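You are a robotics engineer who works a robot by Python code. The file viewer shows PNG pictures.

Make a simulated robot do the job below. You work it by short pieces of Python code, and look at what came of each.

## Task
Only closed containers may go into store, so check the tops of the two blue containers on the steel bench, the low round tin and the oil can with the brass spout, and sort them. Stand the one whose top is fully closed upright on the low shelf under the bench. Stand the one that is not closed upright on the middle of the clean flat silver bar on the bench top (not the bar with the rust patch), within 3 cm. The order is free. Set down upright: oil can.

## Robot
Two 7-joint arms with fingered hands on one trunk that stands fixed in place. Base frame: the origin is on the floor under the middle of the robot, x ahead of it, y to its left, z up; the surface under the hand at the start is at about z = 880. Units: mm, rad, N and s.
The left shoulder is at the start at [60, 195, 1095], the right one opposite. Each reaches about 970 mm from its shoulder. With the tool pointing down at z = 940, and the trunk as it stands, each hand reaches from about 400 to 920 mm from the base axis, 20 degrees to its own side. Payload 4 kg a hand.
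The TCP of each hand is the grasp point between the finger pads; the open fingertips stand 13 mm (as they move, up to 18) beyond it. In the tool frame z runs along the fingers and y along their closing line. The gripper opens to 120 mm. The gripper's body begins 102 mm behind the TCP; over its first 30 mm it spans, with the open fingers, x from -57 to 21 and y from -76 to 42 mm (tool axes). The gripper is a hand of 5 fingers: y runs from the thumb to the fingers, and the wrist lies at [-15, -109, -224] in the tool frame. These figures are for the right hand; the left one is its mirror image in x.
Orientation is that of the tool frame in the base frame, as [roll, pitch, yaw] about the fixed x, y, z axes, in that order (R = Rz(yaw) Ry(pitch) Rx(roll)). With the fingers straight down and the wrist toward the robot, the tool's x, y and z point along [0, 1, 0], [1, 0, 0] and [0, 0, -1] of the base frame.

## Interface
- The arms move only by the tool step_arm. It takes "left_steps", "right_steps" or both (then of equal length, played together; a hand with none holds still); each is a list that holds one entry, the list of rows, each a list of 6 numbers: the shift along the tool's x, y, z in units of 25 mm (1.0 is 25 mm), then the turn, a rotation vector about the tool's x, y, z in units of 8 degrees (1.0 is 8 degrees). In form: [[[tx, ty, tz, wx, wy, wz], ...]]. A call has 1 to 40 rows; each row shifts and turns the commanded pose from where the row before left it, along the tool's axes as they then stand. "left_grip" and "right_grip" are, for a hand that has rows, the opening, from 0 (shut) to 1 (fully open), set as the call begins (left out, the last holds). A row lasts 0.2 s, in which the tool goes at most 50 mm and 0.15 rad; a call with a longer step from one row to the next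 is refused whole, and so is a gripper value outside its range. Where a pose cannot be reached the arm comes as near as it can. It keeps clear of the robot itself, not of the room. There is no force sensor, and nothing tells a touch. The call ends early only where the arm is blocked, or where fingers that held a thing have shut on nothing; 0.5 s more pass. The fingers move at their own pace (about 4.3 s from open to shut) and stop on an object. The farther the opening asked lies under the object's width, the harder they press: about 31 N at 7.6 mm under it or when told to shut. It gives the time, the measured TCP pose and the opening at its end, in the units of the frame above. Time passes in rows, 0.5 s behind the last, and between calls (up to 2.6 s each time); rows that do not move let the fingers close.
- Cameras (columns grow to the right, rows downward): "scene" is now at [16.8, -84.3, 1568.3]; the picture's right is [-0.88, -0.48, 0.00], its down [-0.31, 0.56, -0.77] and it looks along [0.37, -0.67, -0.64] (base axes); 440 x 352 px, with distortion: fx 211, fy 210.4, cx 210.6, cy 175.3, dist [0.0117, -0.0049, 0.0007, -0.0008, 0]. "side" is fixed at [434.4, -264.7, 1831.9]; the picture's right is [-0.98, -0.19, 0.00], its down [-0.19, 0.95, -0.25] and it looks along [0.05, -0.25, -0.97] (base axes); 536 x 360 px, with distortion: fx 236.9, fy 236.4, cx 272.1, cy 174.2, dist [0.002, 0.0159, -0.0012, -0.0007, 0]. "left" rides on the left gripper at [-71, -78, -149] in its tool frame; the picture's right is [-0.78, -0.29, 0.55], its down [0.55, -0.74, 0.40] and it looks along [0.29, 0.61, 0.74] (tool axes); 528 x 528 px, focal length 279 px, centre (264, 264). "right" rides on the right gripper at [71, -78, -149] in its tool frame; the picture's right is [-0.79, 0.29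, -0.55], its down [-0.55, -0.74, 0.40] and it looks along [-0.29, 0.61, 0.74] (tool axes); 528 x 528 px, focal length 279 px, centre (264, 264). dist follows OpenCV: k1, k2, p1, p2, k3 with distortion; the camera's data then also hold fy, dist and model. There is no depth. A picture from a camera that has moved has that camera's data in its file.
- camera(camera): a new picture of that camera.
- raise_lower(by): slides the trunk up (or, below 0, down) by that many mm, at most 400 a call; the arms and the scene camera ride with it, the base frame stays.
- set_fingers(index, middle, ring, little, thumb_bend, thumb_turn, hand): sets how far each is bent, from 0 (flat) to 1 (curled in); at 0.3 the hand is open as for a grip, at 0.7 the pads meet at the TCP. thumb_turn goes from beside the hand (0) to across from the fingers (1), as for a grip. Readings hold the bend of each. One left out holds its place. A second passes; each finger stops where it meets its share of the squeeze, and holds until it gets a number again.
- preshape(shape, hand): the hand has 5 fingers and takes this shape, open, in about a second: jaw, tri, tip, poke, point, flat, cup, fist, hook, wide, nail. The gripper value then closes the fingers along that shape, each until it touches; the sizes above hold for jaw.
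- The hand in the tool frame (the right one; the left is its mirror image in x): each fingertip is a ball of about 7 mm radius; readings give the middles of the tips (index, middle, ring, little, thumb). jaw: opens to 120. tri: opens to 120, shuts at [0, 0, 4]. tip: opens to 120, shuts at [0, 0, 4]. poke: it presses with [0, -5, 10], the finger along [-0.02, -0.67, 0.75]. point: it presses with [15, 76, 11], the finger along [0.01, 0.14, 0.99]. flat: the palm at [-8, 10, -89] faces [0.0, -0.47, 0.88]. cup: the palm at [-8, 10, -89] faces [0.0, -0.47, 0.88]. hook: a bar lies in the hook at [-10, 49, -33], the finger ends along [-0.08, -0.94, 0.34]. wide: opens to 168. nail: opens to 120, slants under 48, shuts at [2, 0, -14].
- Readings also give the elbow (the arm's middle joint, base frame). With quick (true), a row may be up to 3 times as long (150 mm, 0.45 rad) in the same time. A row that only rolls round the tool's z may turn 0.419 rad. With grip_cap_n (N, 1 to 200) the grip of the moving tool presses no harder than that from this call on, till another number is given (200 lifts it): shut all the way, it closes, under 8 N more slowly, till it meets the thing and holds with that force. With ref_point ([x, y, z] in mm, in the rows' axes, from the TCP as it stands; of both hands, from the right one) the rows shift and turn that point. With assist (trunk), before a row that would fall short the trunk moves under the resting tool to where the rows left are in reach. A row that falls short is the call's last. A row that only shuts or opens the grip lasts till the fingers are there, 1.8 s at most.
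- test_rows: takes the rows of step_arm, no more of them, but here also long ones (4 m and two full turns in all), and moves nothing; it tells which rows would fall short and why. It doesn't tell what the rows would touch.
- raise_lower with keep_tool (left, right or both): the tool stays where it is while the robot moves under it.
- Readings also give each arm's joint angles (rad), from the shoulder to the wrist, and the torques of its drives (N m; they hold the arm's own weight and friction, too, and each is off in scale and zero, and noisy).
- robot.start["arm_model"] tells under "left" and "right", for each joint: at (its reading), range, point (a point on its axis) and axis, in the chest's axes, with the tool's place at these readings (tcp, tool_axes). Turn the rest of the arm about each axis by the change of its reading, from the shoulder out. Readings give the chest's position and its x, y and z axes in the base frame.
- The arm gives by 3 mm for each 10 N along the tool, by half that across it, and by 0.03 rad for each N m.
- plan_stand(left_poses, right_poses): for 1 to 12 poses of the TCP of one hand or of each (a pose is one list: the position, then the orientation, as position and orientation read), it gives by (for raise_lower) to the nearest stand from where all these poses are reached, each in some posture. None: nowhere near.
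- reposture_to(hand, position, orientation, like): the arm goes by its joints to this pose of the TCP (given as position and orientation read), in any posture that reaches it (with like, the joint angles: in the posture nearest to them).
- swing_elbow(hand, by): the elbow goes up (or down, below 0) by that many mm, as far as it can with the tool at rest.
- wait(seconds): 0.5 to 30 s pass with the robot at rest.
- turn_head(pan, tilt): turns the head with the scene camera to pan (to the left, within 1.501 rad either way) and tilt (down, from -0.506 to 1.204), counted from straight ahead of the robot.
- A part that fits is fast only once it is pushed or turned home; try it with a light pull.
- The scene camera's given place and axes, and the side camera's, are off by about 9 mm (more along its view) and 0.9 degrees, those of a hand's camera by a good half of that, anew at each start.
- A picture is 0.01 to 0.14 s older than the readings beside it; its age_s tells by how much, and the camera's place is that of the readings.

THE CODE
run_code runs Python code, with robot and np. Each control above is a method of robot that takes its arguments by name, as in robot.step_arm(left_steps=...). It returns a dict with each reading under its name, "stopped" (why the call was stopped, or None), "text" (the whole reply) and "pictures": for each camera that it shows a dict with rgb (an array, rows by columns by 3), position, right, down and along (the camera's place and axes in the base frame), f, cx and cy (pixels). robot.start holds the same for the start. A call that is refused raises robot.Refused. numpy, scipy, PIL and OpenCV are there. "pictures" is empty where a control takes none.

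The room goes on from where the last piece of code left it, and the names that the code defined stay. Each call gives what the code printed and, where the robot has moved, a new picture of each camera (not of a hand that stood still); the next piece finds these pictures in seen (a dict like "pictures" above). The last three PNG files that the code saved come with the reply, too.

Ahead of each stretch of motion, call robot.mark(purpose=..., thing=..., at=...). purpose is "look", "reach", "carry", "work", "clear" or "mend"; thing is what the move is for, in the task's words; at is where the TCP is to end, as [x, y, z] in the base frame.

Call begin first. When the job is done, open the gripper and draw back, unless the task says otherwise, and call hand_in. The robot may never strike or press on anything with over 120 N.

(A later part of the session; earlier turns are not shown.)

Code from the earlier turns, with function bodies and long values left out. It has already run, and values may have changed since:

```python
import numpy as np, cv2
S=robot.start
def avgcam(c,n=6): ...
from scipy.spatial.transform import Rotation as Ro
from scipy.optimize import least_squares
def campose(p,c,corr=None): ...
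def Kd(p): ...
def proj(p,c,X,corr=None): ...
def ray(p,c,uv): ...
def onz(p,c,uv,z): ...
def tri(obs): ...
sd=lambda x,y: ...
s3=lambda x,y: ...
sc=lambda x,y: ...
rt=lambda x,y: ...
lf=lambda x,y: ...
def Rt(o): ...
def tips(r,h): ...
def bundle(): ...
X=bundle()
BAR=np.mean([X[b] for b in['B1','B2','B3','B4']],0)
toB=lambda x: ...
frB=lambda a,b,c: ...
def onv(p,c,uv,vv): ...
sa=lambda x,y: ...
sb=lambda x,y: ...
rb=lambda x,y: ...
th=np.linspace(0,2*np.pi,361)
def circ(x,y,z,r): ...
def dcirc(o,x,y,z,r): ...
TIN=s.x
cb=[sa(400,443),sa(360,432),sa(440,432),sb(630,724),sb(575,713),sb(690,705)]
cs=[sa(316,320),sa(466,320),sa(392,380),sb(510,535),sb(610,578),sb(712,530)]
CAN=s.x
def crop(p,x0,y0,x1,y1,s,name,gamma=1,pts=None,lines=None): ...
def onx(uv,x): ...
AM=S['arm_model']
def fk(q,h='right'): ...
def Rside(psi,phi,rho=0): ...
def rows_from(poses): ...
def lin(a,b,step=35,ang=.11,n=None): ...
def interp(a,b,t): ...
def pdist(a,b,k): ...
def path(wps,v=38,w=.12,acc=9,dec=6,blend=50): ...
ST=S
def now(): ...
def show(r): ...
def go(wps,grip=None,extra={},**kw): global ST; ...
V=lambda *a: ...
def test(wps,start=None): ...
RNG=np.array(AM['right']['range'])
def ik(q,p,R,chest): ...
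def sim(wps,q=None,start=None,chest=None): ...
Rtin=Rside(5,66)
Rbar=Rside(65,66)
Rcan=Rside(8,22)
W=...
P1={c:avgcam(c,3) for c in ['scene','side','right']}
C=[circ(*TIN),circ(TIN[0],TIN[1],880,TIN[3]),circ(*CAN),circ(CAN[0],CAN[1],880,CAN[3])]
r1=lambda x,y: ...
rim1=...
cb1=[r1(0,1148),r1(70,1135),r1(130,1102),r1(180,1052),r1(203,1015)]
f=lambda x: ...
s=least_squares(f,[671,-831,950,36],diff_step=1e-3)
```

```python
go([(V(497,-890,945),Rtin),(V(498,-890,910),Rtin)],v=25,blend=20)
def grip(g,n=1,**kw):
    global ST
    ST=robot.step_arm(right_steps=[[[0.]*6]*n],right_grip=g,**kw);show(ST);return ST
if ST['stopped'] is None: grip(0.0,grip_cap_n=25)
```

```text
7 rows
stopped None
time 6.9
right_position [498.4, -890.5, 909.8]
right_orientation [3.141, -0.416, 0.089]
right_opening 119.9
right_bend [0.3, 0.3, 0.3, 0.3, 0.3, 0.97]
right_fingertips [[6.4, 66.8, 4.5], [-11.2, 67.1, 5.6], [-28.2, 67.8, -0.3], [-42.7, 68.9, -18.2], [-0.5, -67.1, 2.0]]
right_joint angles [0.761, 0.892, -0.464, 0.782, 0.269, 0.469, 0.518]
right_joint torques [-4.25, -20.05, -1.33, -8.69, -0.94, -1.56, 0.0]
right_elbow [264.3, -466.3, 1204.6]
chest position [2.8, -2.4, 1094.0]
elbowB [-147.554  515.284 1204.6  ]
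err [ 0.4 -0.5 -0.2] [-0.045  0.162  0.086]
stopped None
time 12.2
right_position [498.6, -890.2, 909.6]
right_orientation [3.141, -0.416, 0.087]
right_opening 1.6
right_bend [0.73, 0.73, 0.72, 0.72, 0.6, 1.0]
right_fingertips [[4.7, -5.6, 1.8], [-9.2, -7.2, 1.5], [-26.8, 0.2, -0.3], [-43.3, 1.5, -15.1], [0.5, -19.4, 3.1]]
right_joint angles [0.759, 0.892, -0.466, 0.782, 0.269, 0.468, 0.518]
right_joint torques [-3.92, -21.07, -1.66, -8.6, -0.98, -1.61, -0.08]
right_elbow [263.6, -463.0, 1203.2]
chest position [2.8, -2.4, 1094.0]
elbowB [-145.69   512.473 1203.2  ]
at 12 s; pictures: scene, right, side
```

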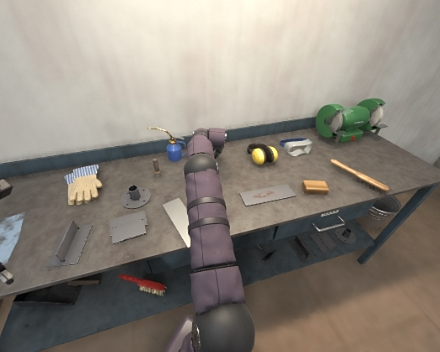

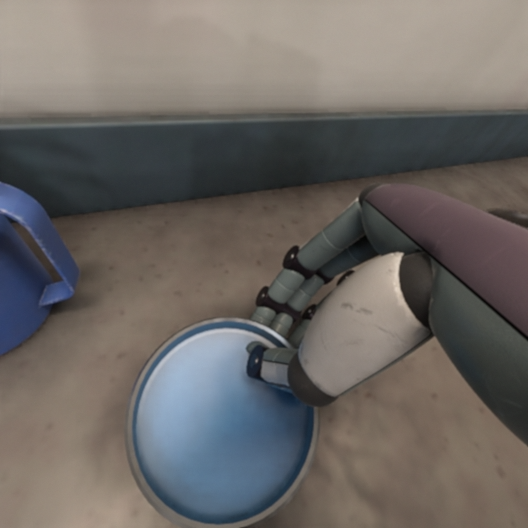

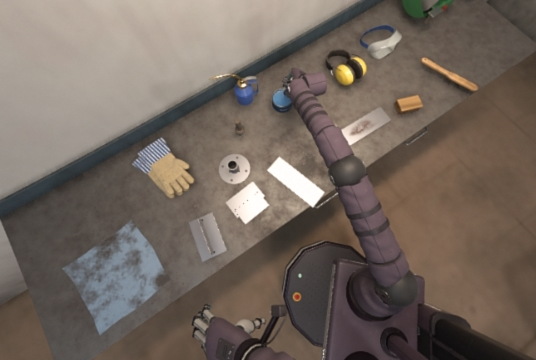

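```python
print(ST['text'])
P2={c:avgcam(c,3) for c in ['scene','side','right']}
crop(P2['right'],100,228,400,528,5,'a.png',gamma=.8,pts=proj(P2['right'],'right',tips(ST,'right')))
crop(P2['side'],225,50,335,140,10,'b.png',gamma=.8)
crop(P2['scene'],150,110,240,190,10,'c.png',gamma=.8)
```

```text
time: 12.2
left_position: [486.4, -61.0, 1189.9]
left_orientation: [-3.139, -0.003, 1.57]
left_opening: 119.6
left_shape: jaw
left_bend: [0.3, 0.3, 0.3, 0.3, 0.3, 0.97]
left_fingertips: [[-6.0, 67.1, 5.8], [10.6, 66.9, 4.9], [27.8, 68.1, 0.1], [42.8, 69.0, -18.7], [0.5, -67.2, 2.0]]
left_joint angles: [-0.592, 0.25, 0.141, 1.63, 2.344, -1.079, -2.21]
left_joint torques: [-3.24, -14.1, 2.37, -7.19, 0.21, 0.39, 0.15]
left_elbow: [157.7, 242.0, 1431.1]
right_position: [498.6, -890.2, 909.6]
right_orientation: [3.141, -0.416, 0.087]
right_opening: 1.6
right_shape: jaw
right_bend: [0.73, 0.73, 0.72, 0.72, 0.6, 1.0]
right_fingertips: [[4.7, -5.6, 1.8], [-9.2, -7.2, 1.5], [-26.8, 0.2, -0.3], [-43.3, 1.5, -15.1], [0.5, -19.4, 3.1]]
right_joint angles: [0.759, 0.892, -0.466, 0.782, 0.269, 0.468, 0.518]
right_joint torques: [-3.92, -21.07, -1.66, -8.6, -0.98, -1.61, -0.08]
right_elbow: [263.6, -463.0, 1203.2]
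right joints allow a turn about the tool's z of: [0.524, -0.873]
trunk travel left (down, up): [-517.0, 73.0]
chest position: [2.8, -2.4, 1094.0]
chest axes: [[1.0, 0.0, -0.0016], [0.0, 1.0, 0.0018], [0.0016, -0.0018, 1.0]]
head pan, tilt: [-1.066, 0.695]
at 12 s; pictures: a.png, b.png, c.png
```

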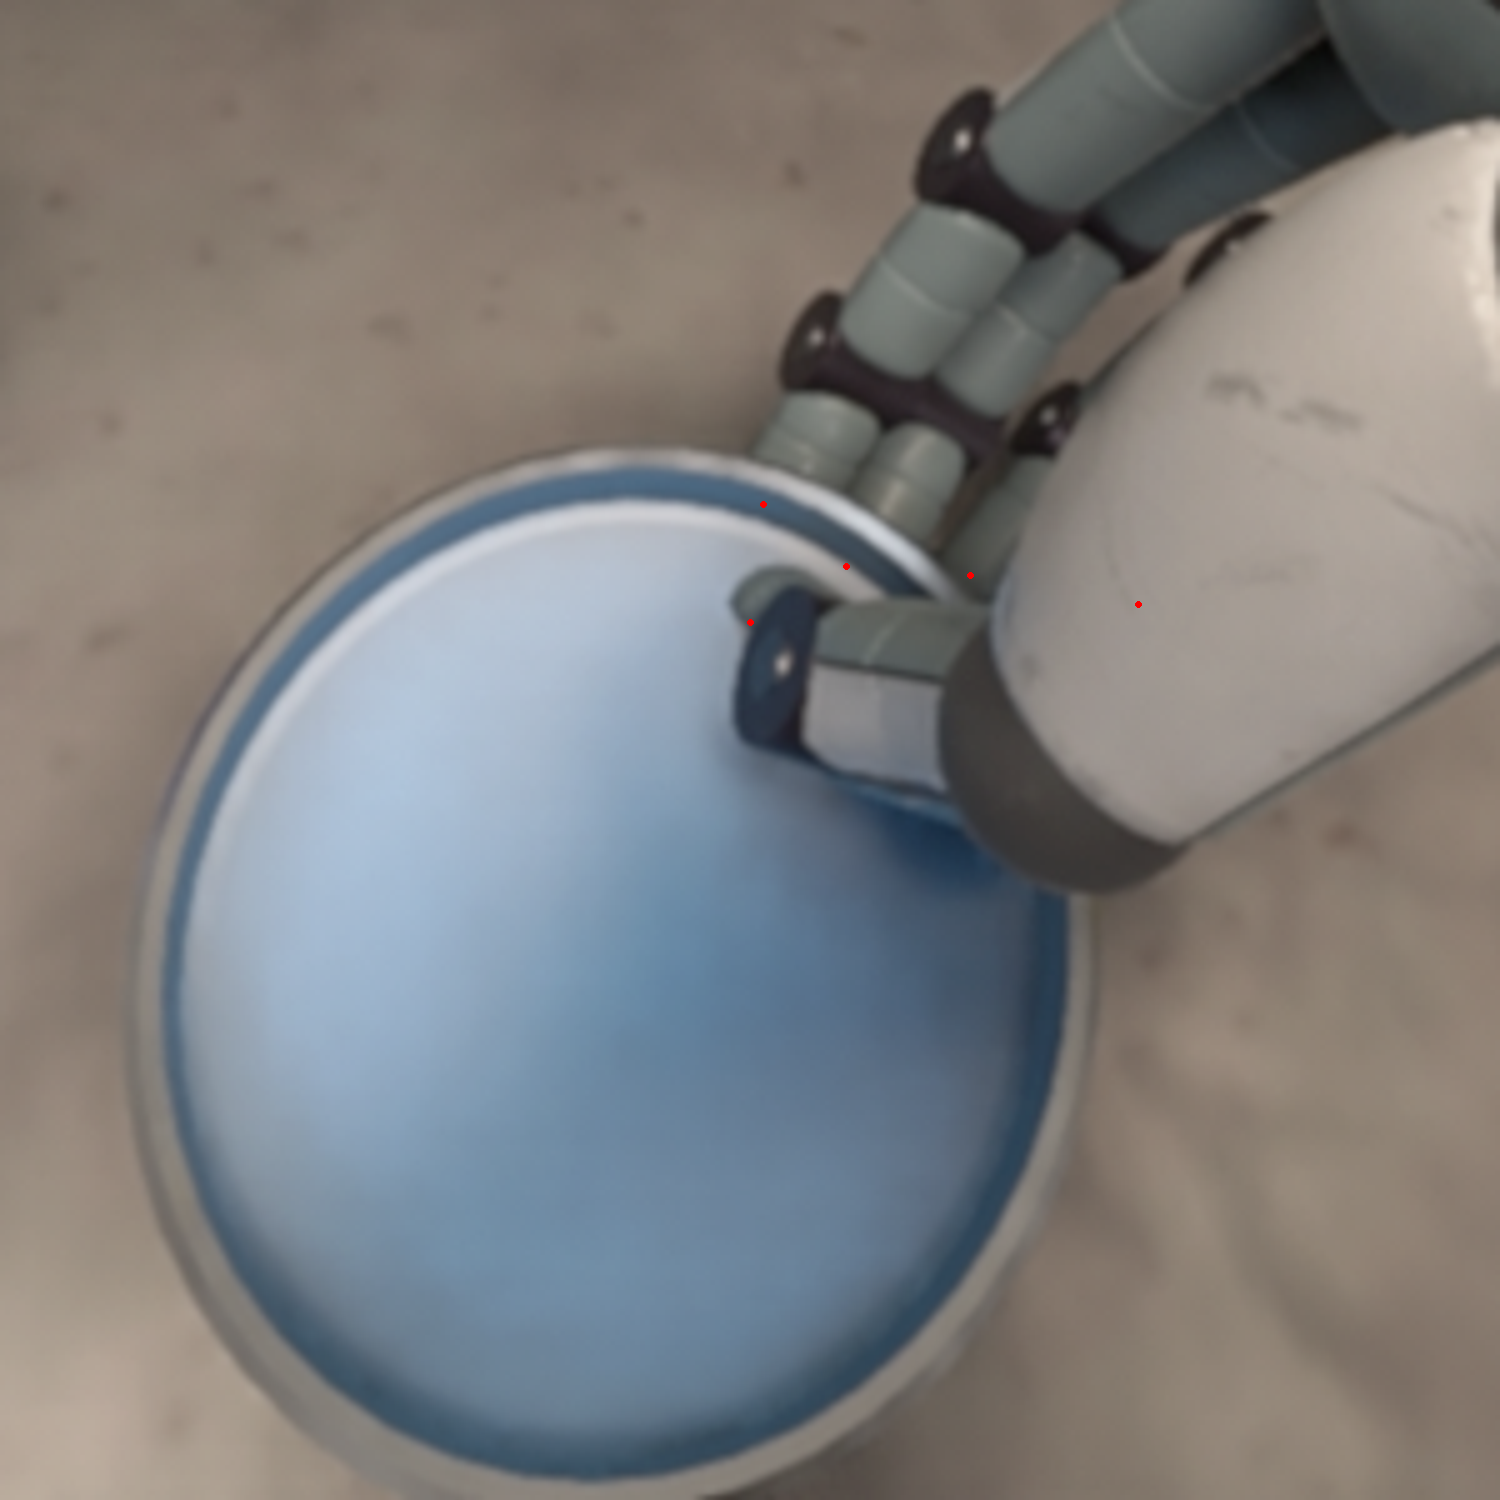

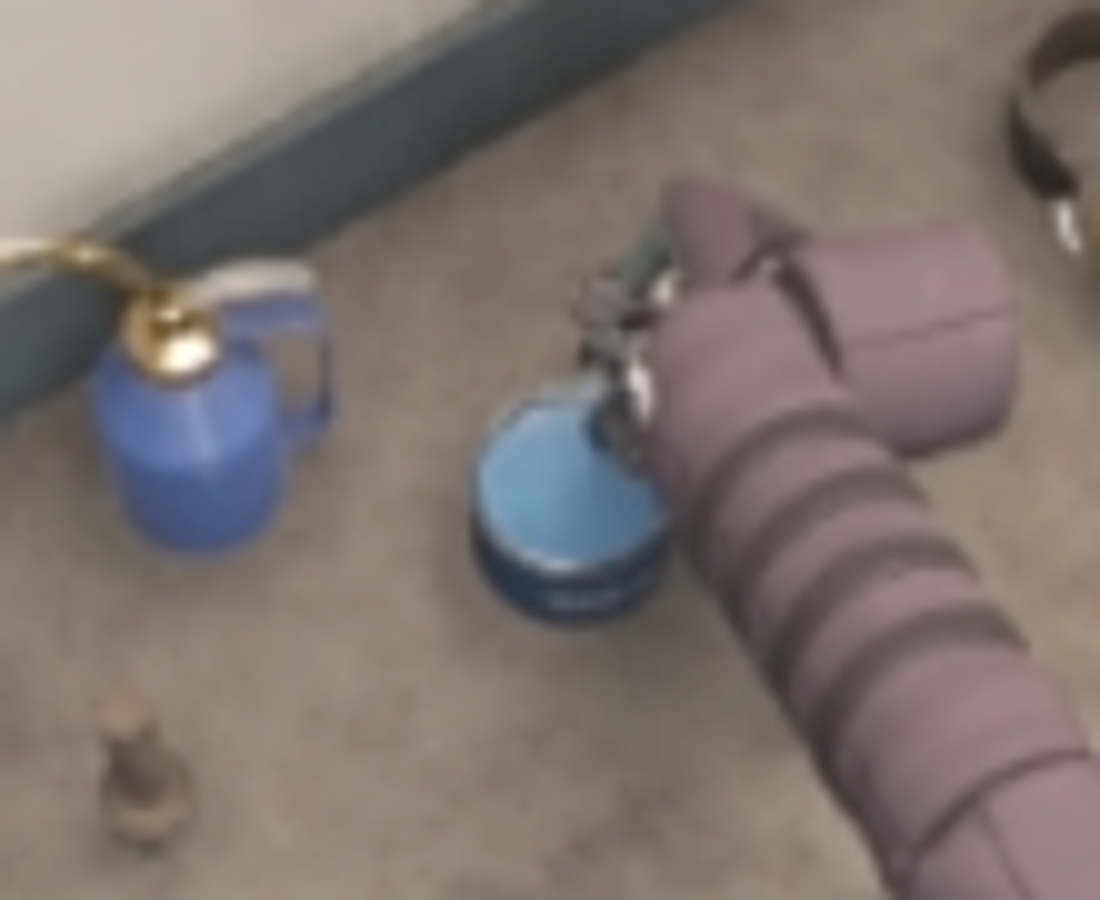

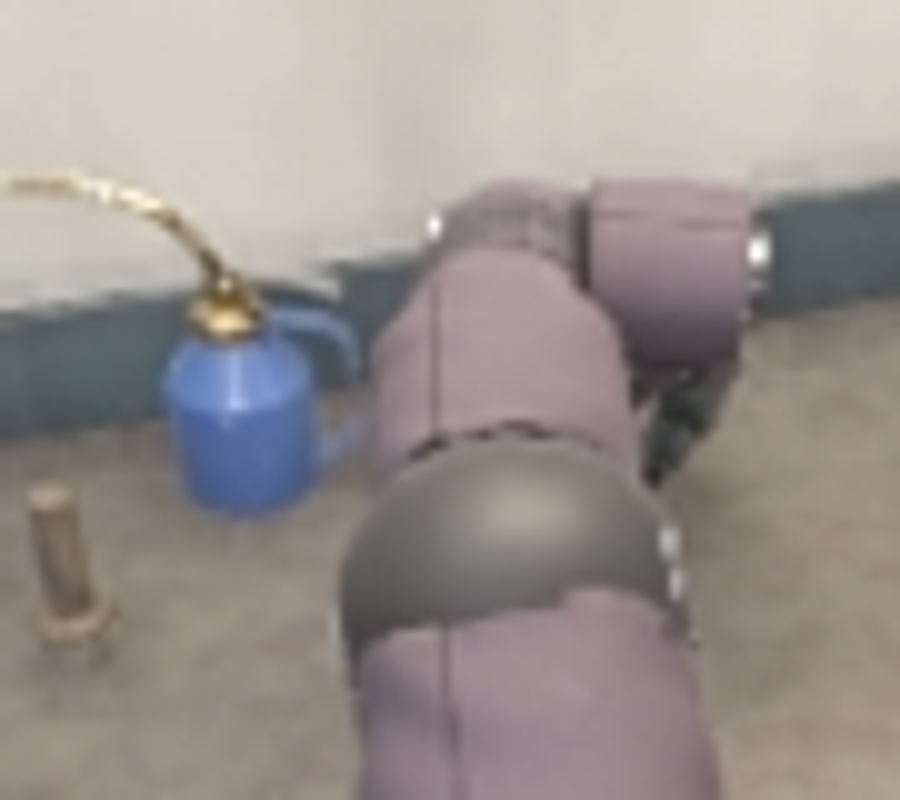

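```python
r2=lambda x,y:(P2['right'],'right',(100+x/5,228+y/5))
s2=lambda x,y:(P2['side'],'side',(225+x/10,50+y/10))
def tcirc(c,tilt,r,h=0):
    R=Ro.from_rotvec([tilt[0],tilt[1],0]).as_matrix()
    return np.array(c)+np.c_[r*np.cos(th),r*np.sin(th),np.full_like(th,h)]@R.T
def dpoly(o,Xs):
    p,c,uv=o;q=proj(p,c,Xs);a=q[:-1];b=q[1:];d=b-a;t=np.clip(((np.array(uv)-a)*d).sum(1)/(d*d).sum(1),0,1);e=np.array(uv)-(a+d*t[:,None]);n=np.linalg.norm(e,axis=1);i=n.argmin()
    return n[i]*np.sign(e[i]@(a[i]-q.mean(0)))
rim2=[r2(640,447),r2(440,487),r2(290,600),r2(175,790),r2(127,1000),r2(150,1200),r2(240,1385),r2(370,1498),r2(800,1495),r2(960,1355),r2(1060,1170),r2(1097,950),r2(940,572),r2(800,478)]
rim2s=[s2(474,485),s2(500,410),s2(570,378),s2(505,550),s2(570,578),s2(640,553)]
bot2=[s2(575,626),s2(510,603),s2(635,606)]
for R_ in (44,45,46):
    f=lambda x:[dpoly(o,tcirc(x[:3],x[3:5],R_)) for o in rim2+rim2s]+[dpoly(o,tcirc(x[:3],x[3:5],R_-1.5,-47)) for o in bot2]
    for t0 in ([0,0],[.3,0],[-.2,-.2]):
        s=least_squares(f,[515,-840,927]+t0,x_scale=[1,1,1,.02,.02]);print(R_,s.x[:3],np.degrees(s.x[3:]),round(s.cost,2))
print(s.fun.round(1));print(tips(ST,'right'))
```

```text
44 [ 496.557 -833.757  931.965] [-3.315 -4.891] 4.96
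44 [ 496.557 -833.757  931.965] [-3.315 -4.891] 4.96
44 [ 496.557 -833.757  931.965] [-3.314 -4.89 ] 4.96
45 [ 496.427 -834.434  928.88 ] [-2.782 -5.37 ] 4.21
45 [ 496.427 -834.434  928.88 ] [-2.782 -5.37 ] 4.21
45 [ 496.427 -834.434  928.88 ] [-2.782 -5.37 ] 4.21
46 [ 496.29  -835.117  925.818] [-2.233 -5.873] 4.62
46 [ 496.29  -835.117  925.818] [-2.233 -5.873] 4.62
46 [ 496.29  -835.117  925.818] [-2.233 -5.873] 4.62
[-0.6  0.7  0.4 -0.7 -0.4 -0.4  0.4  0.4  0.  -0.4 -0.3  0.5 -0.1 -0.2  0.9  1.   0.9  0.6 -0.2 -1.8 -0.3 -0.  -0.5]
[[ 503.122 -884.185  909.85 ]
 [ 490.197 -883.707  904.506]
 [ 474.075 -892.54   899.045]
 [ 453.193 -895.657  905.915]
 [ 498.623 -870.726  906.956]]
at 12 s; pictures: none, as the robot has not moved
```

```python
Rx=lambda a:Ro.from_rotvec([np.radians(a),0,0]).as_matrix()
Rtin2=Rside(5,70)@Rx(-7)
robot.mark(purpose='mend',thing='low round tin',at=[496,-835,916])
p,R=now()
ps=[(p,R)]*6+path([(p,R),(p+[0,0,58],R),(V(494,-836,966),Rtin2)],v=22,blend=18)
ST=robot.step_arm(right_steps=[rows_from(ps)],right_grip=1.0,grip_cap_n=200);show(ST)
P3={c:avgcam(c,3) for c in ['side','right']}
crop(P3['right'],100,228,400,528,5,'a.png',gamma=.8,pts=proj(P3['right'],'right',tips(ST,'right')),lines=[proj(P3['right'],'right',circ(496.5,-834.4,927,45))])
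crop(P3['side'],225,50,335,140,10,'b.png',gamma=.8,pts=proj(P3['side'],'side',tips(ST,'right')),lines=[proj(P3['side'],'side',circ(496.5,-834.4,927,45))])
```

```text
stopped None
time 17.2
right_position [492.9, -836.6, 966.5]
right_orientation [3.017, -0.354, 0.091]
right_opening 112.3
right_bend [0.3, 0.3, 0.3, 0.3, 0.35, 0.99]
right_fingertips [[6.1, 65.9, 4.9], [-11.6, 67.8, 5.1], [-27.1, 67.8, -0.3], [-42.1, 68.6, -18.3], [0.1, -67.0, 0.6]]
right_joint angles [0.374, 0.721, -0.813, 1.232, 0.208, 0.244, 0.656]
right_joint torques [-4.9, -16.6, -5.02, -7.69, -1.06, -1.45, 0.07]
right_elbow [282.3, -389.9, 1288.0]
chest position [2.9, -2.0, 1094.0]
elbowB [ -80.428  474.602 1288.   ]
at 17 s; pictures: scene, right, side, a.png, b.png
```

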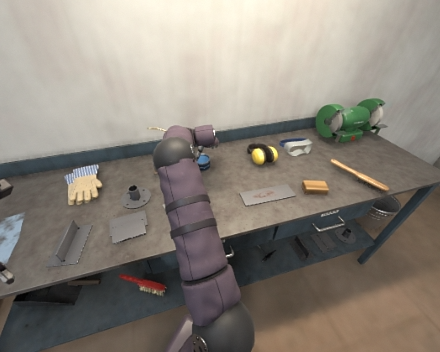

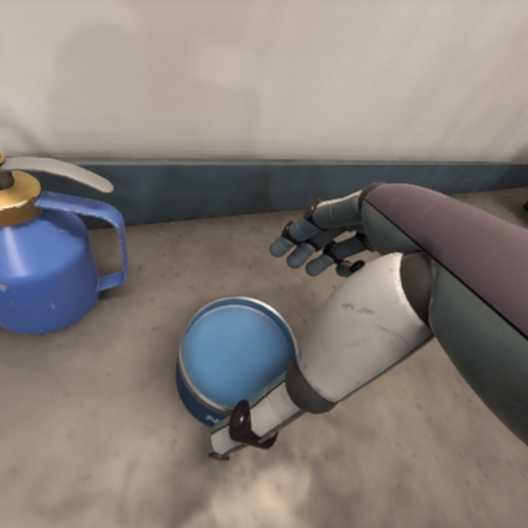

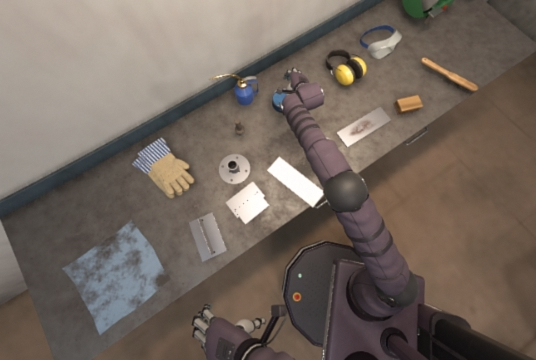

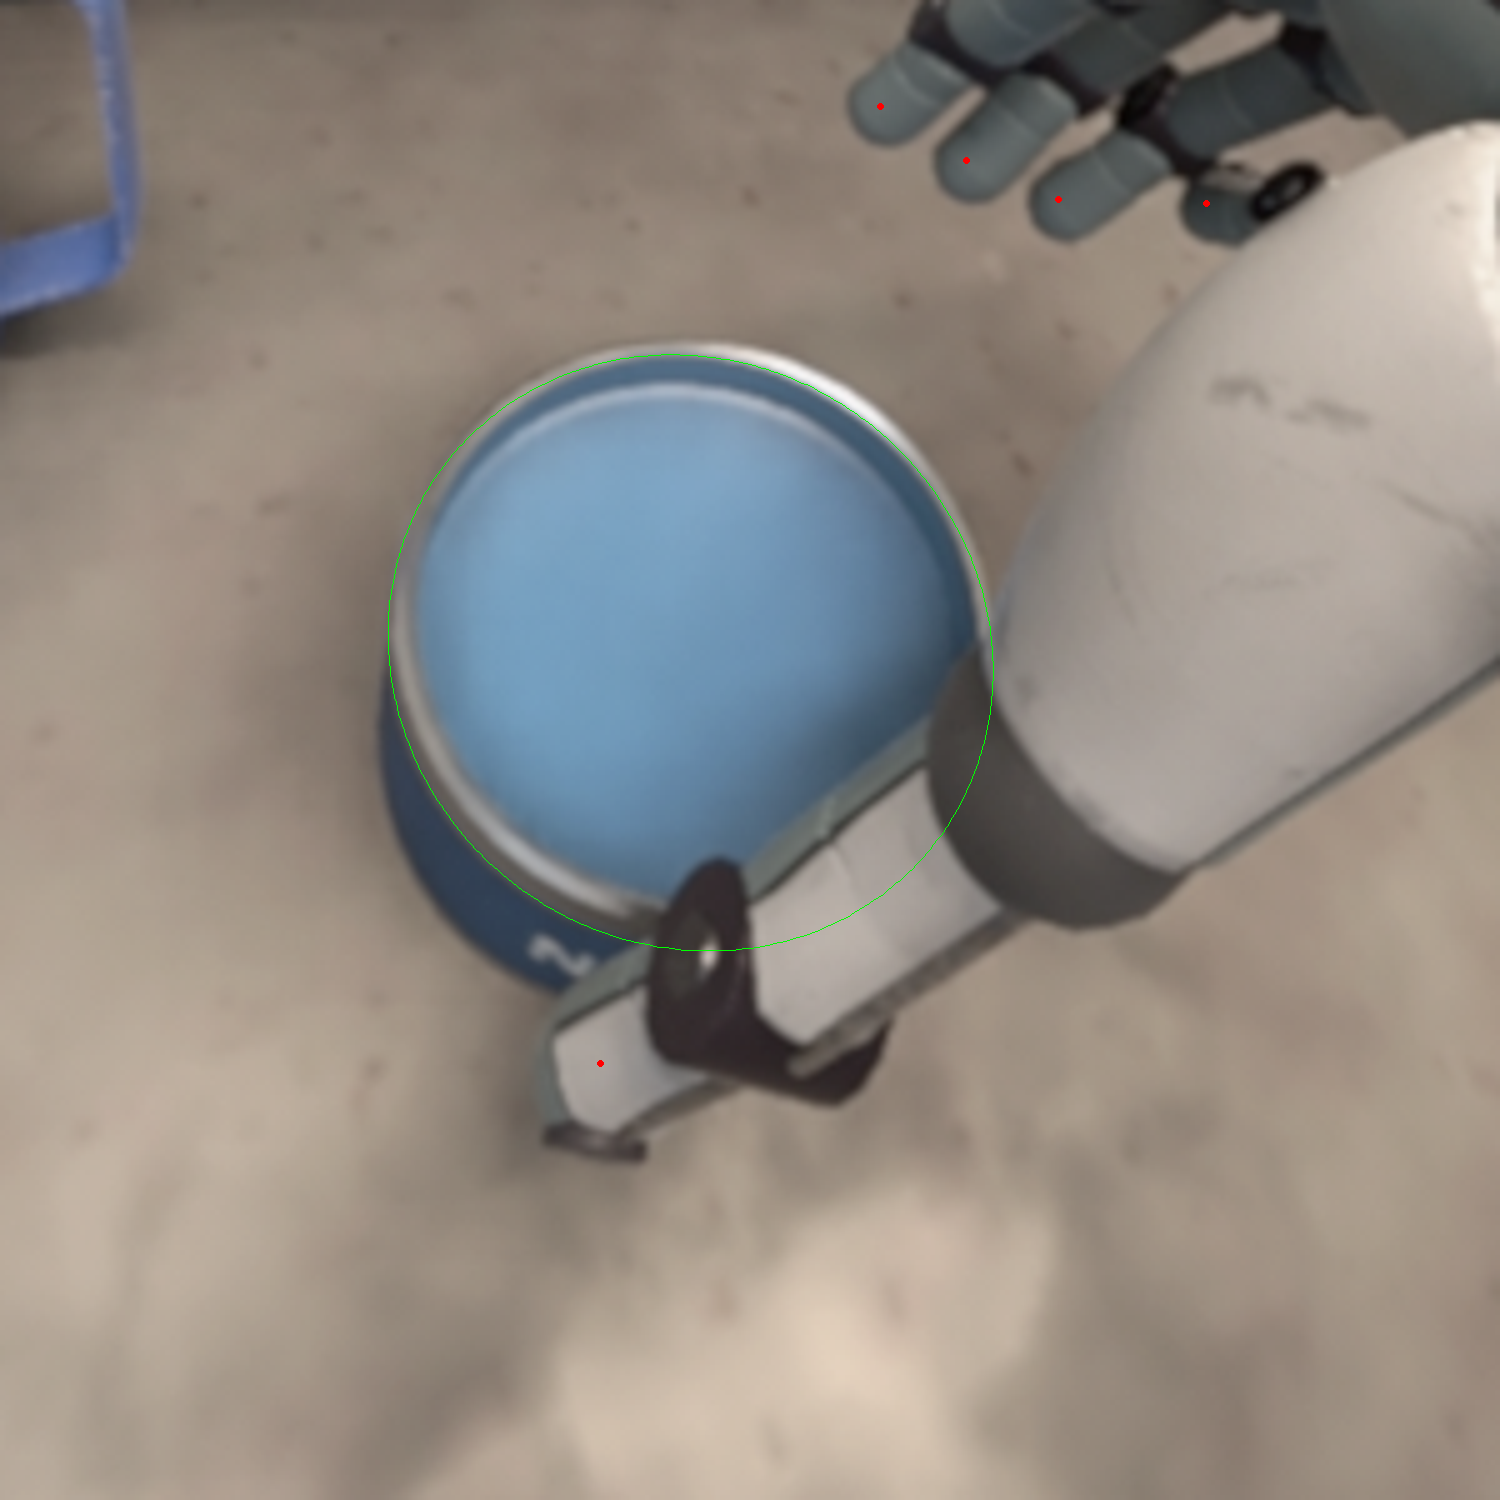

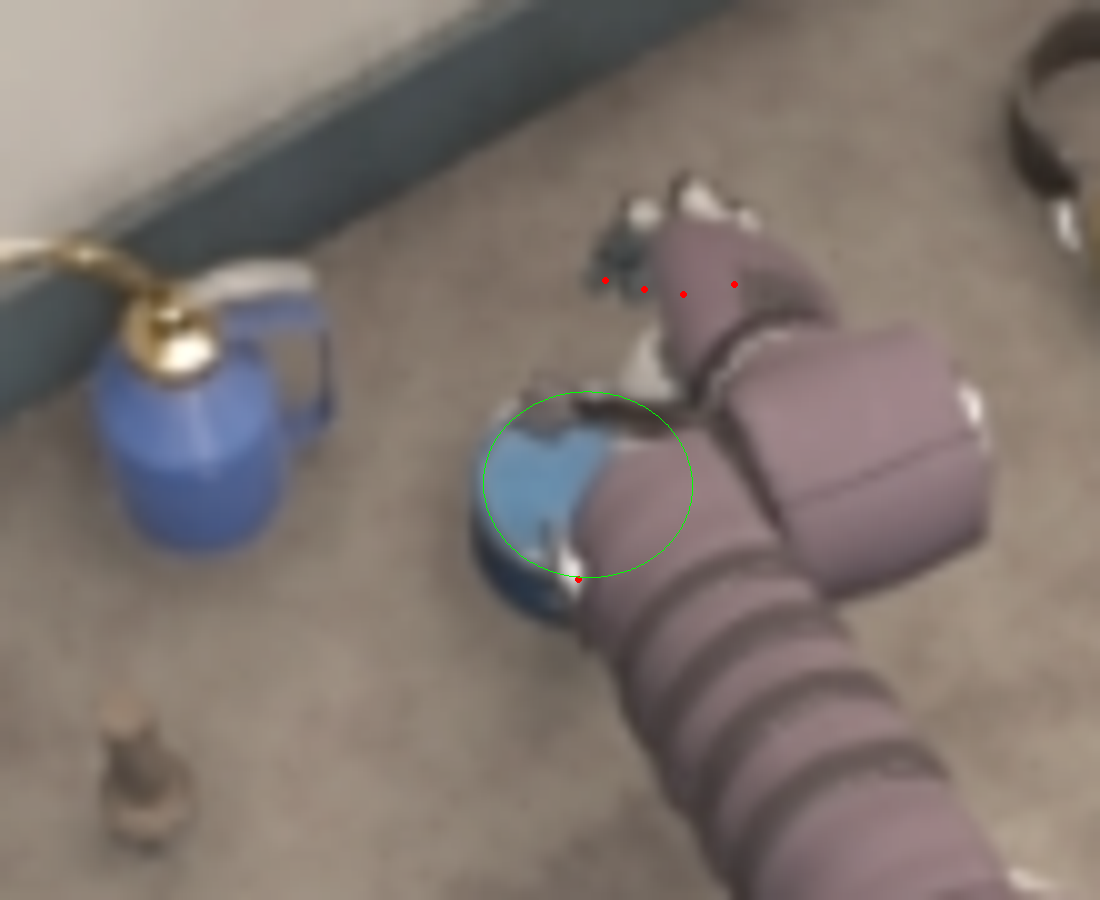

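```python
go([(V(496,-835,916),Rtin2)],v=20)
P4={'right':robot.camera(camera='right')['pictures']['right']}
crop(P4['right'],100,228,400,528,4,'a.png',gamma=.8,pts=proj(P4['right'],'right',tips(ST,'right')),lines=[proj(P4['right'],'right',circ(496,-836,927,45))])
if ST['stopped'] is None: grip(0.71)
print(tips(ST,'right'))
P5={'right':robot.camera(camera='right')['pictures']['right']}
crop(P5['right'],100,228,400,528,4,'b.png',gamma=.8,pts=proj(P5['right'],'right',tips(ST,'right')),lines=[proj(P5['right'],'right',circ(496,-836,927,45))])
```

```text
6 rows
stopped None
time 20.8
right_position [496.5, -835.5, 916.9]
right_orientation [3.019, -0.355, 0.09]
right_opening 112.3
right_bend [0.3, 0.3, 0.3, 0.3, 0.35, 0.99]
right_fingertips [[6.1, 65.9, 4.9], [-11.6, 67.8, 5.1], [-27.1, 67.8, -0.3], [-42.1, 68.6, -18.3], [0.1, -67.0, 0.6]]
right_joint angles [0.417, 0.794, -0.773, 1.236, 0.234, 0.168, 0.658]
right_joint torques [-4.9, -16.91, -4.57, -7.34, -0.87, -1.62, 0.05]
right_elbow [298.1, -396.8, 1263.3]
chest position [2.9, -2.1, 1094.0]
elbowB [ -74.282  490.71  1263.3  ]
err [ 0.5 -0.5  0.9] [ 0.008 -0.341  0.148]
stopped None
time 23.0
right_position [496.6, -835.6, 916.6]
right_orientation [3.021, -0.355, 0.089]
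right_opening 86.4
right_bend [0.41, 0.42, 0.44, 0.44, 0.41, 0.99]
right_fingertips [[5.5, 51.2, 5.1], [-11.7, 50.2, 5.0], [-26.2, 46.1, -0.4], [-42.3, 48.9, -16.3], [-0.1, -49.1, 3.9]]
right_joint angles [0.417, 0.796, -0.773, 1.236, 0.234, 0.168, 0.658]
right_joint torques [-5.15, -17.14, -5.24, -7.84, -0.97, -1.69, 0.02]
right_elbow [298.1, -396.8, 1263.3]
chest position [2.9, -2.2, 1094.0]
elbowB [ -74.282  490.71  1263.3  ]
[[ 505.929 -886.414  919.54 ]
 [ 489.784 -886.846  913.542]
 [ 474.137 -883.503  913.066]
 [ 453.596 -886.207  922.585]
 [ 495.601 -787.223  907.397]]
at 23 s; pictures: scene, right, side, a.png, b.png
```

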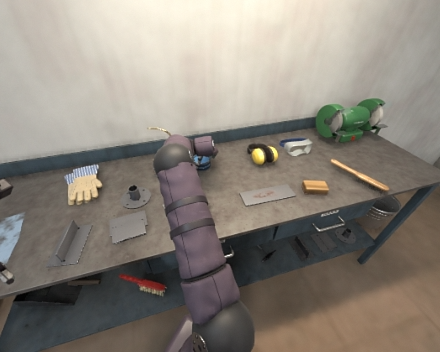

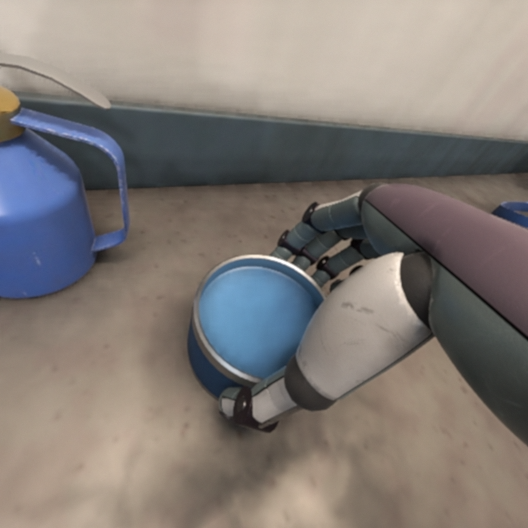

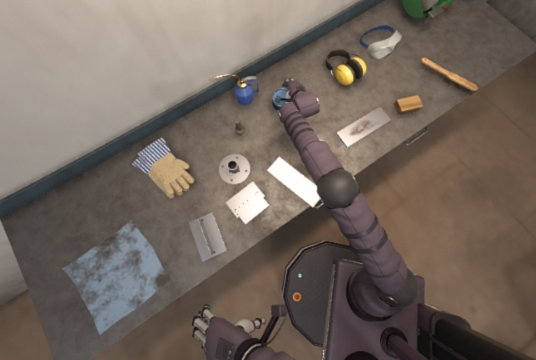

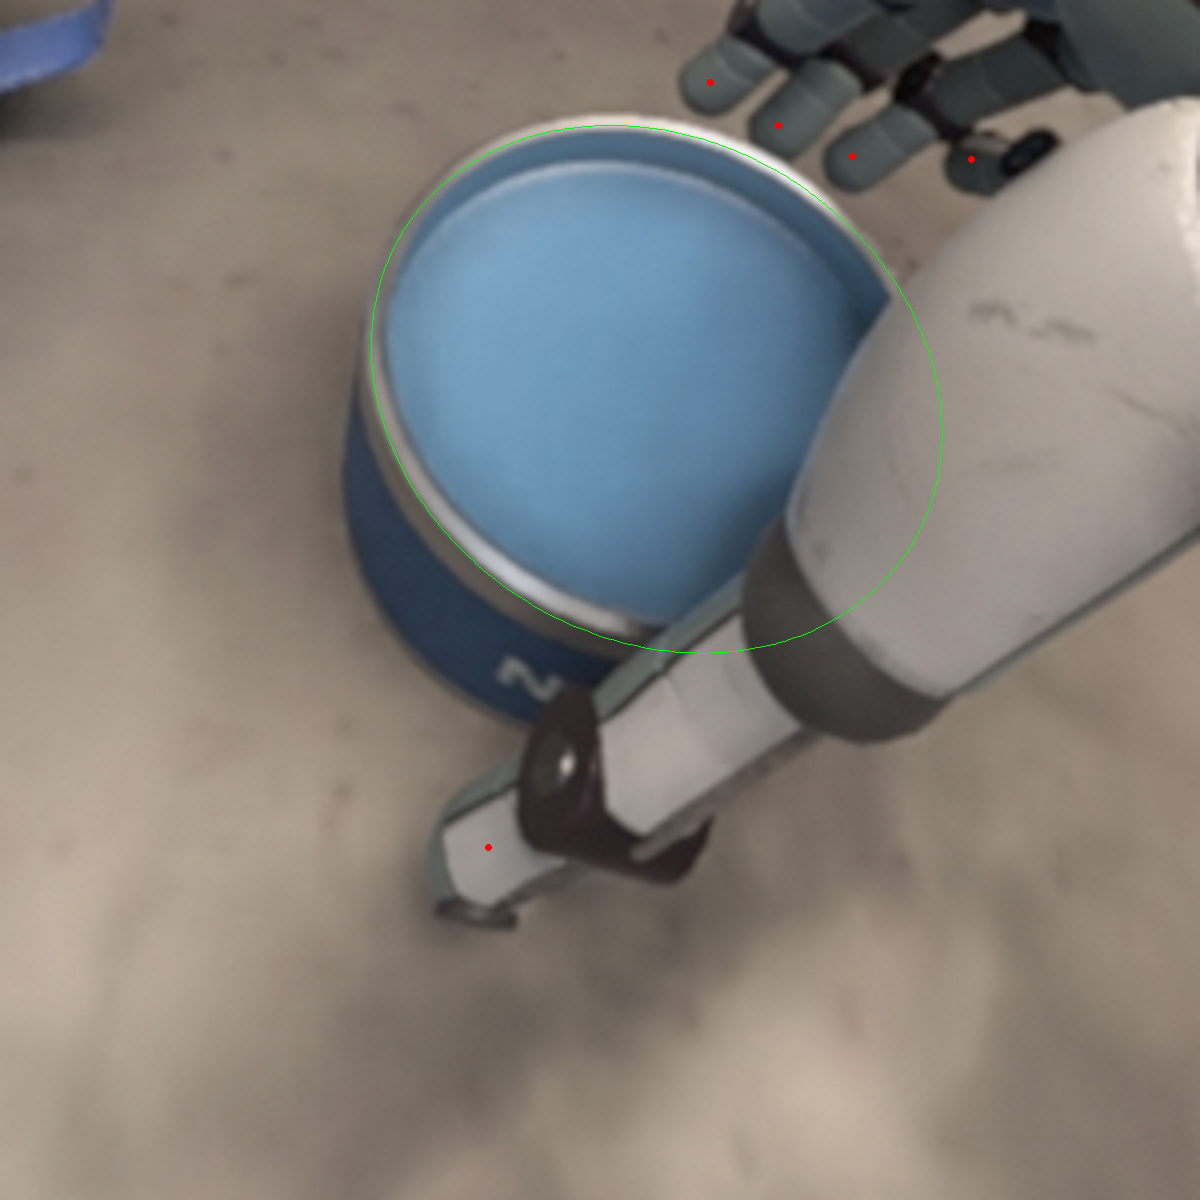

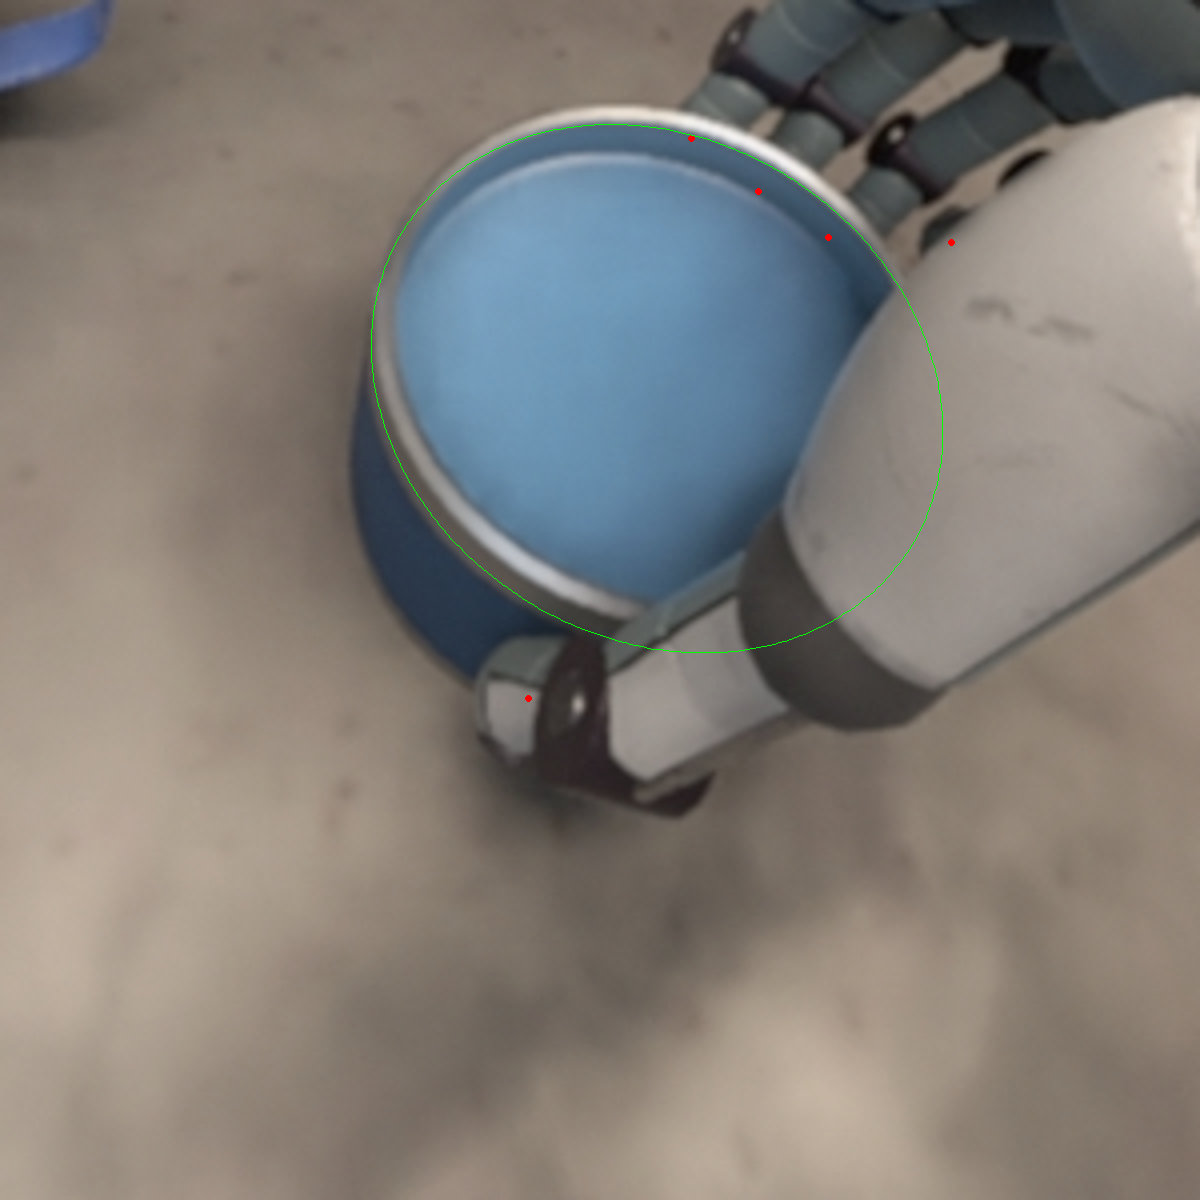

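```python
grip(0.683)
if ST['right_opening']>83:
    robot.mark(purpose='carry',thing='low round tin',at=[382,-494,920])
    p,R=now()
    go([(p+[0,0,25],R),(p+[-14,35,48],R)],v=16,blend=14)
P6={'right':robot.camera(camera='right')['pictures']['right']}
crop(P6['right'],100,228,400,528,4,'b.png',gamma=.8,pts=proj(P6['right'],'right',tips(ST,'right')),lines=[proj(P5['right'],'right',circ(496,-836,927,45))])
```

```text
stopped None
time 23.8
right_position [496.4, -835.5, 916.5]
right_orientation [3.021, -0.355, 0.089]
right_opening 84.4
right_bend [0.41, 0.42, 0.46, 0.45, 0.42, 0.99]
right_fingertips [[5.5, 50.6, 5.5], [-11.2, 48.3, 5.4], [-27.0, 43.9, -0.2], [-41.5, 47.5, -15.7], [-0.3, -48.6, 4.0]]
right_joint angles [0.417, 0.796, -0.773, 1.236, 0.234, 0.168, 0.658]
right_joint torques [-5.39, -17.27, -5.3, -7.89, -0.89, -1.93, 0.11]
right_elbow [298.1, -396.8, 1263.3]
chest position [2.9, -2.2, 1094.0]
elbowB [ -74.282  490.71  1263.3  ]
7 rows
stopped None
time 25.7
right_position [483.1, -798.9, 963.2]
right_orientation [3.027, -0.351, 0.087]
right_opening 84.5
right_bend [0.41, 0.42, 0.46, 0.45, 0.42, 0.99]
right_fingertips [[5.5, 50.6, 5.5], [-12.8, 49.4, 4.7], [-27.0, 43.9, -0.2], [-41.5, 47.5, -15.7], [0.0, -49.1, 4.7]]
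right_joint angles [0.227, 0.67, -0.915, 1.417, 0.225, 0.173, 0.658]
right_joint torques [-5.07, -15.86, -5.27, -8.99, -1.11, -1.87, 0.11]
right_elbow [281.7, -361.7, 1314.6]
chest position [2.9, -2.2, 1094.0]
elbowB [ -60.727  454.416 1314.6  ]
err [ 0.7  1.6 -1.3] [0.301 0.257 0.004]
at 26 s; pictures: scene, right, side, b.png
```

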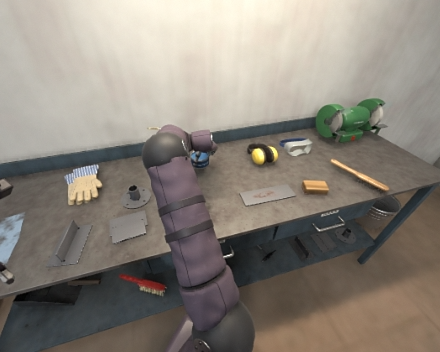

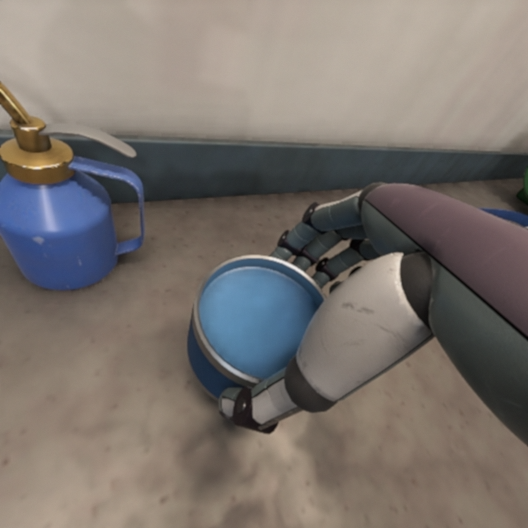

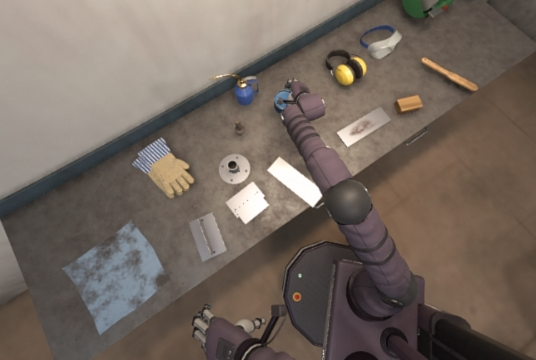

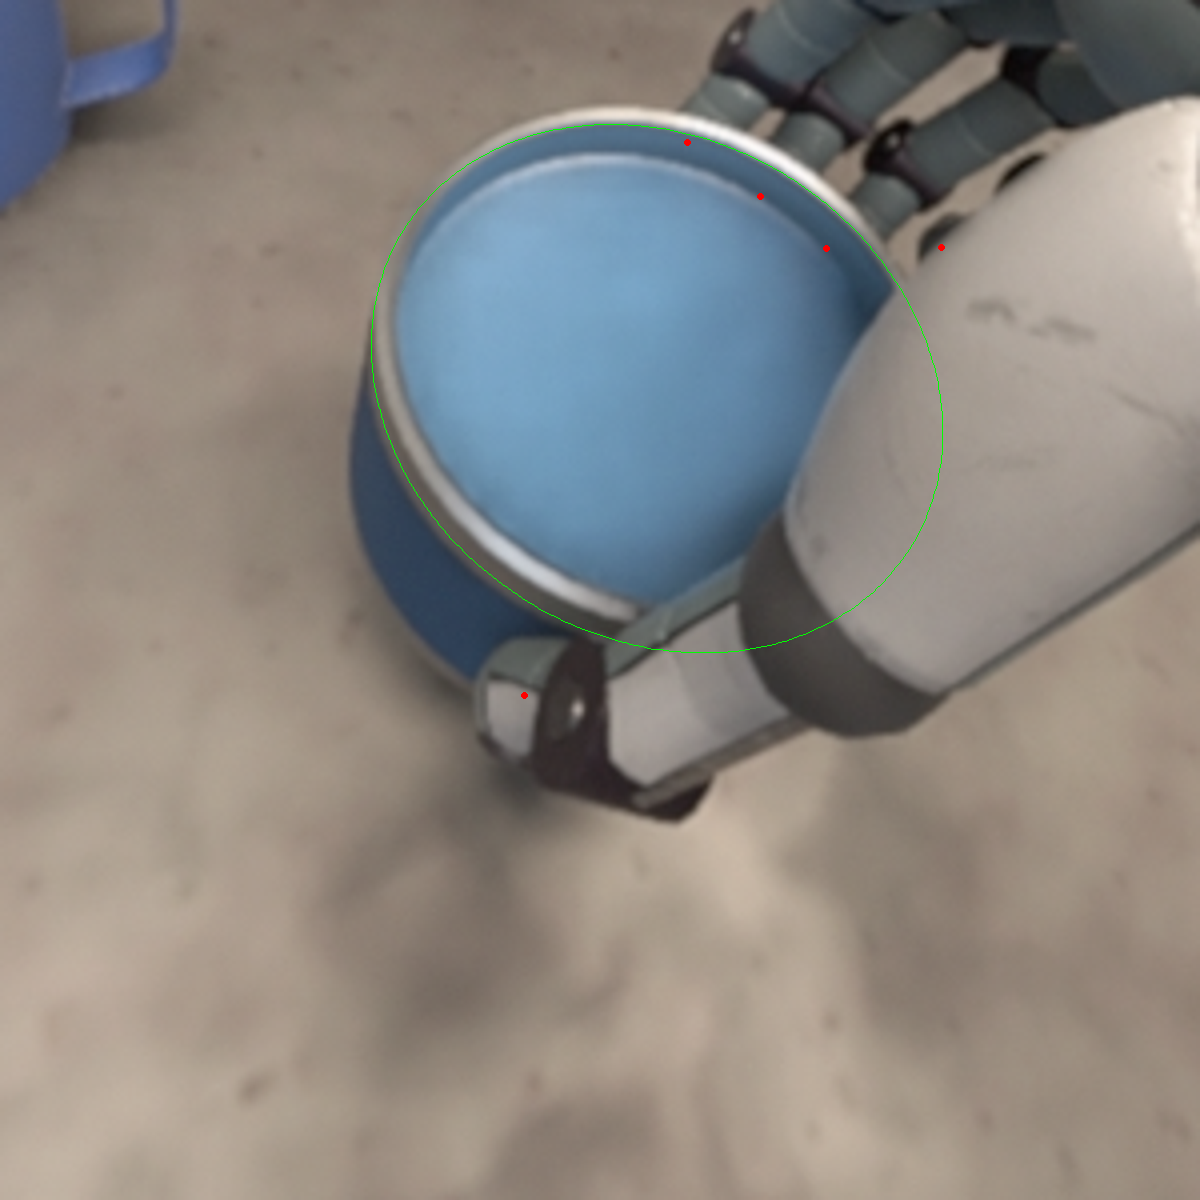

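```python
Rz=lambda a:Ro.from_rotvec([0,0,np.radians(a)]).as_matrix()
Rbar=Rz(60)@Rtin2
off=Rz(60)@V(-.5,-2.5,0)
pb=V(BAR[0],BAR[1],920.5)-off
W=[(pb+[0,0,40],Rbar),(pb,Rbar)]
sim(W)
robot.mark(purpose='carry',thing='low round tin',at=[float(a) for a in pb.round()])
go(W,v=30,w=.1,acc=7,dec=3,blend=25)
P7={c:avgcam(c,2) for c in ['side','right','scene']}
bl=np.array([X[b] for b in['B1','B2','B3','B4','B1']])
C=[bl,circ(BAR[0],BAR[1],883,43),circ(BAR[0],BAR[1],931,44)]
crop(P7['right'],0,128,400,528,3.5,'a.png',lines=[proj(P7['right'],'right',c) for c in C])
crop(P7['side'],240,130,360,230,8,'b.png',lines=[proj(P7['side'],'side',c) for c in C])
```

```text
[ 381. -492.  960.] [ 1.65 -0.11  0.6   2.49 -1.44 -0.56  1.06] 0.0 elbB [-165.  279. 1428.] wrB [-210.  518. 1152.]
[ 381. -492.  920.] [ 1.63  0.02  0.63  2.49 -1.23 -0.5   0.81] 0.0 elbB [-194.  305. 1412.] wrB [-210.  518. 1112.]
19 rows
stopped None
time 30.1
right_position [383.2, -493.6, 922.8]
right_orientation [3.021, -0.344, 1.128]
right_opening 84.4
right_bend [0.41, 0.42, 0.46, 0.45, 0.42, 0.99]
right_fingertips [[5.5, 50.6, 5.5], [-11.4, 48.7, 4.9], [-27.0, 43.9, -0.2], [-41.5, 47.5, -15.7], [1.2, -48.9, 4.5]]
right_joint angles [1.086, 0.012, 0.098, 2.489, -1.215, -0.492, 0.813]
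right_joint torques [-1.98, -9.61, 3.99, -3.59, -0.09, -0.52, -0.14]
right_elbow [82.5, -346.1, 1414.6]
chest position [0.9, -0.2, 1095.0]
elbowB [-189.157  301.349 1414.6  ]
err [ 2.687 -1.29   2.3  ] [-0.226  0.201 -0.34 ]
at 30 s; pictures: scene, right, side, a.png, b.png
```

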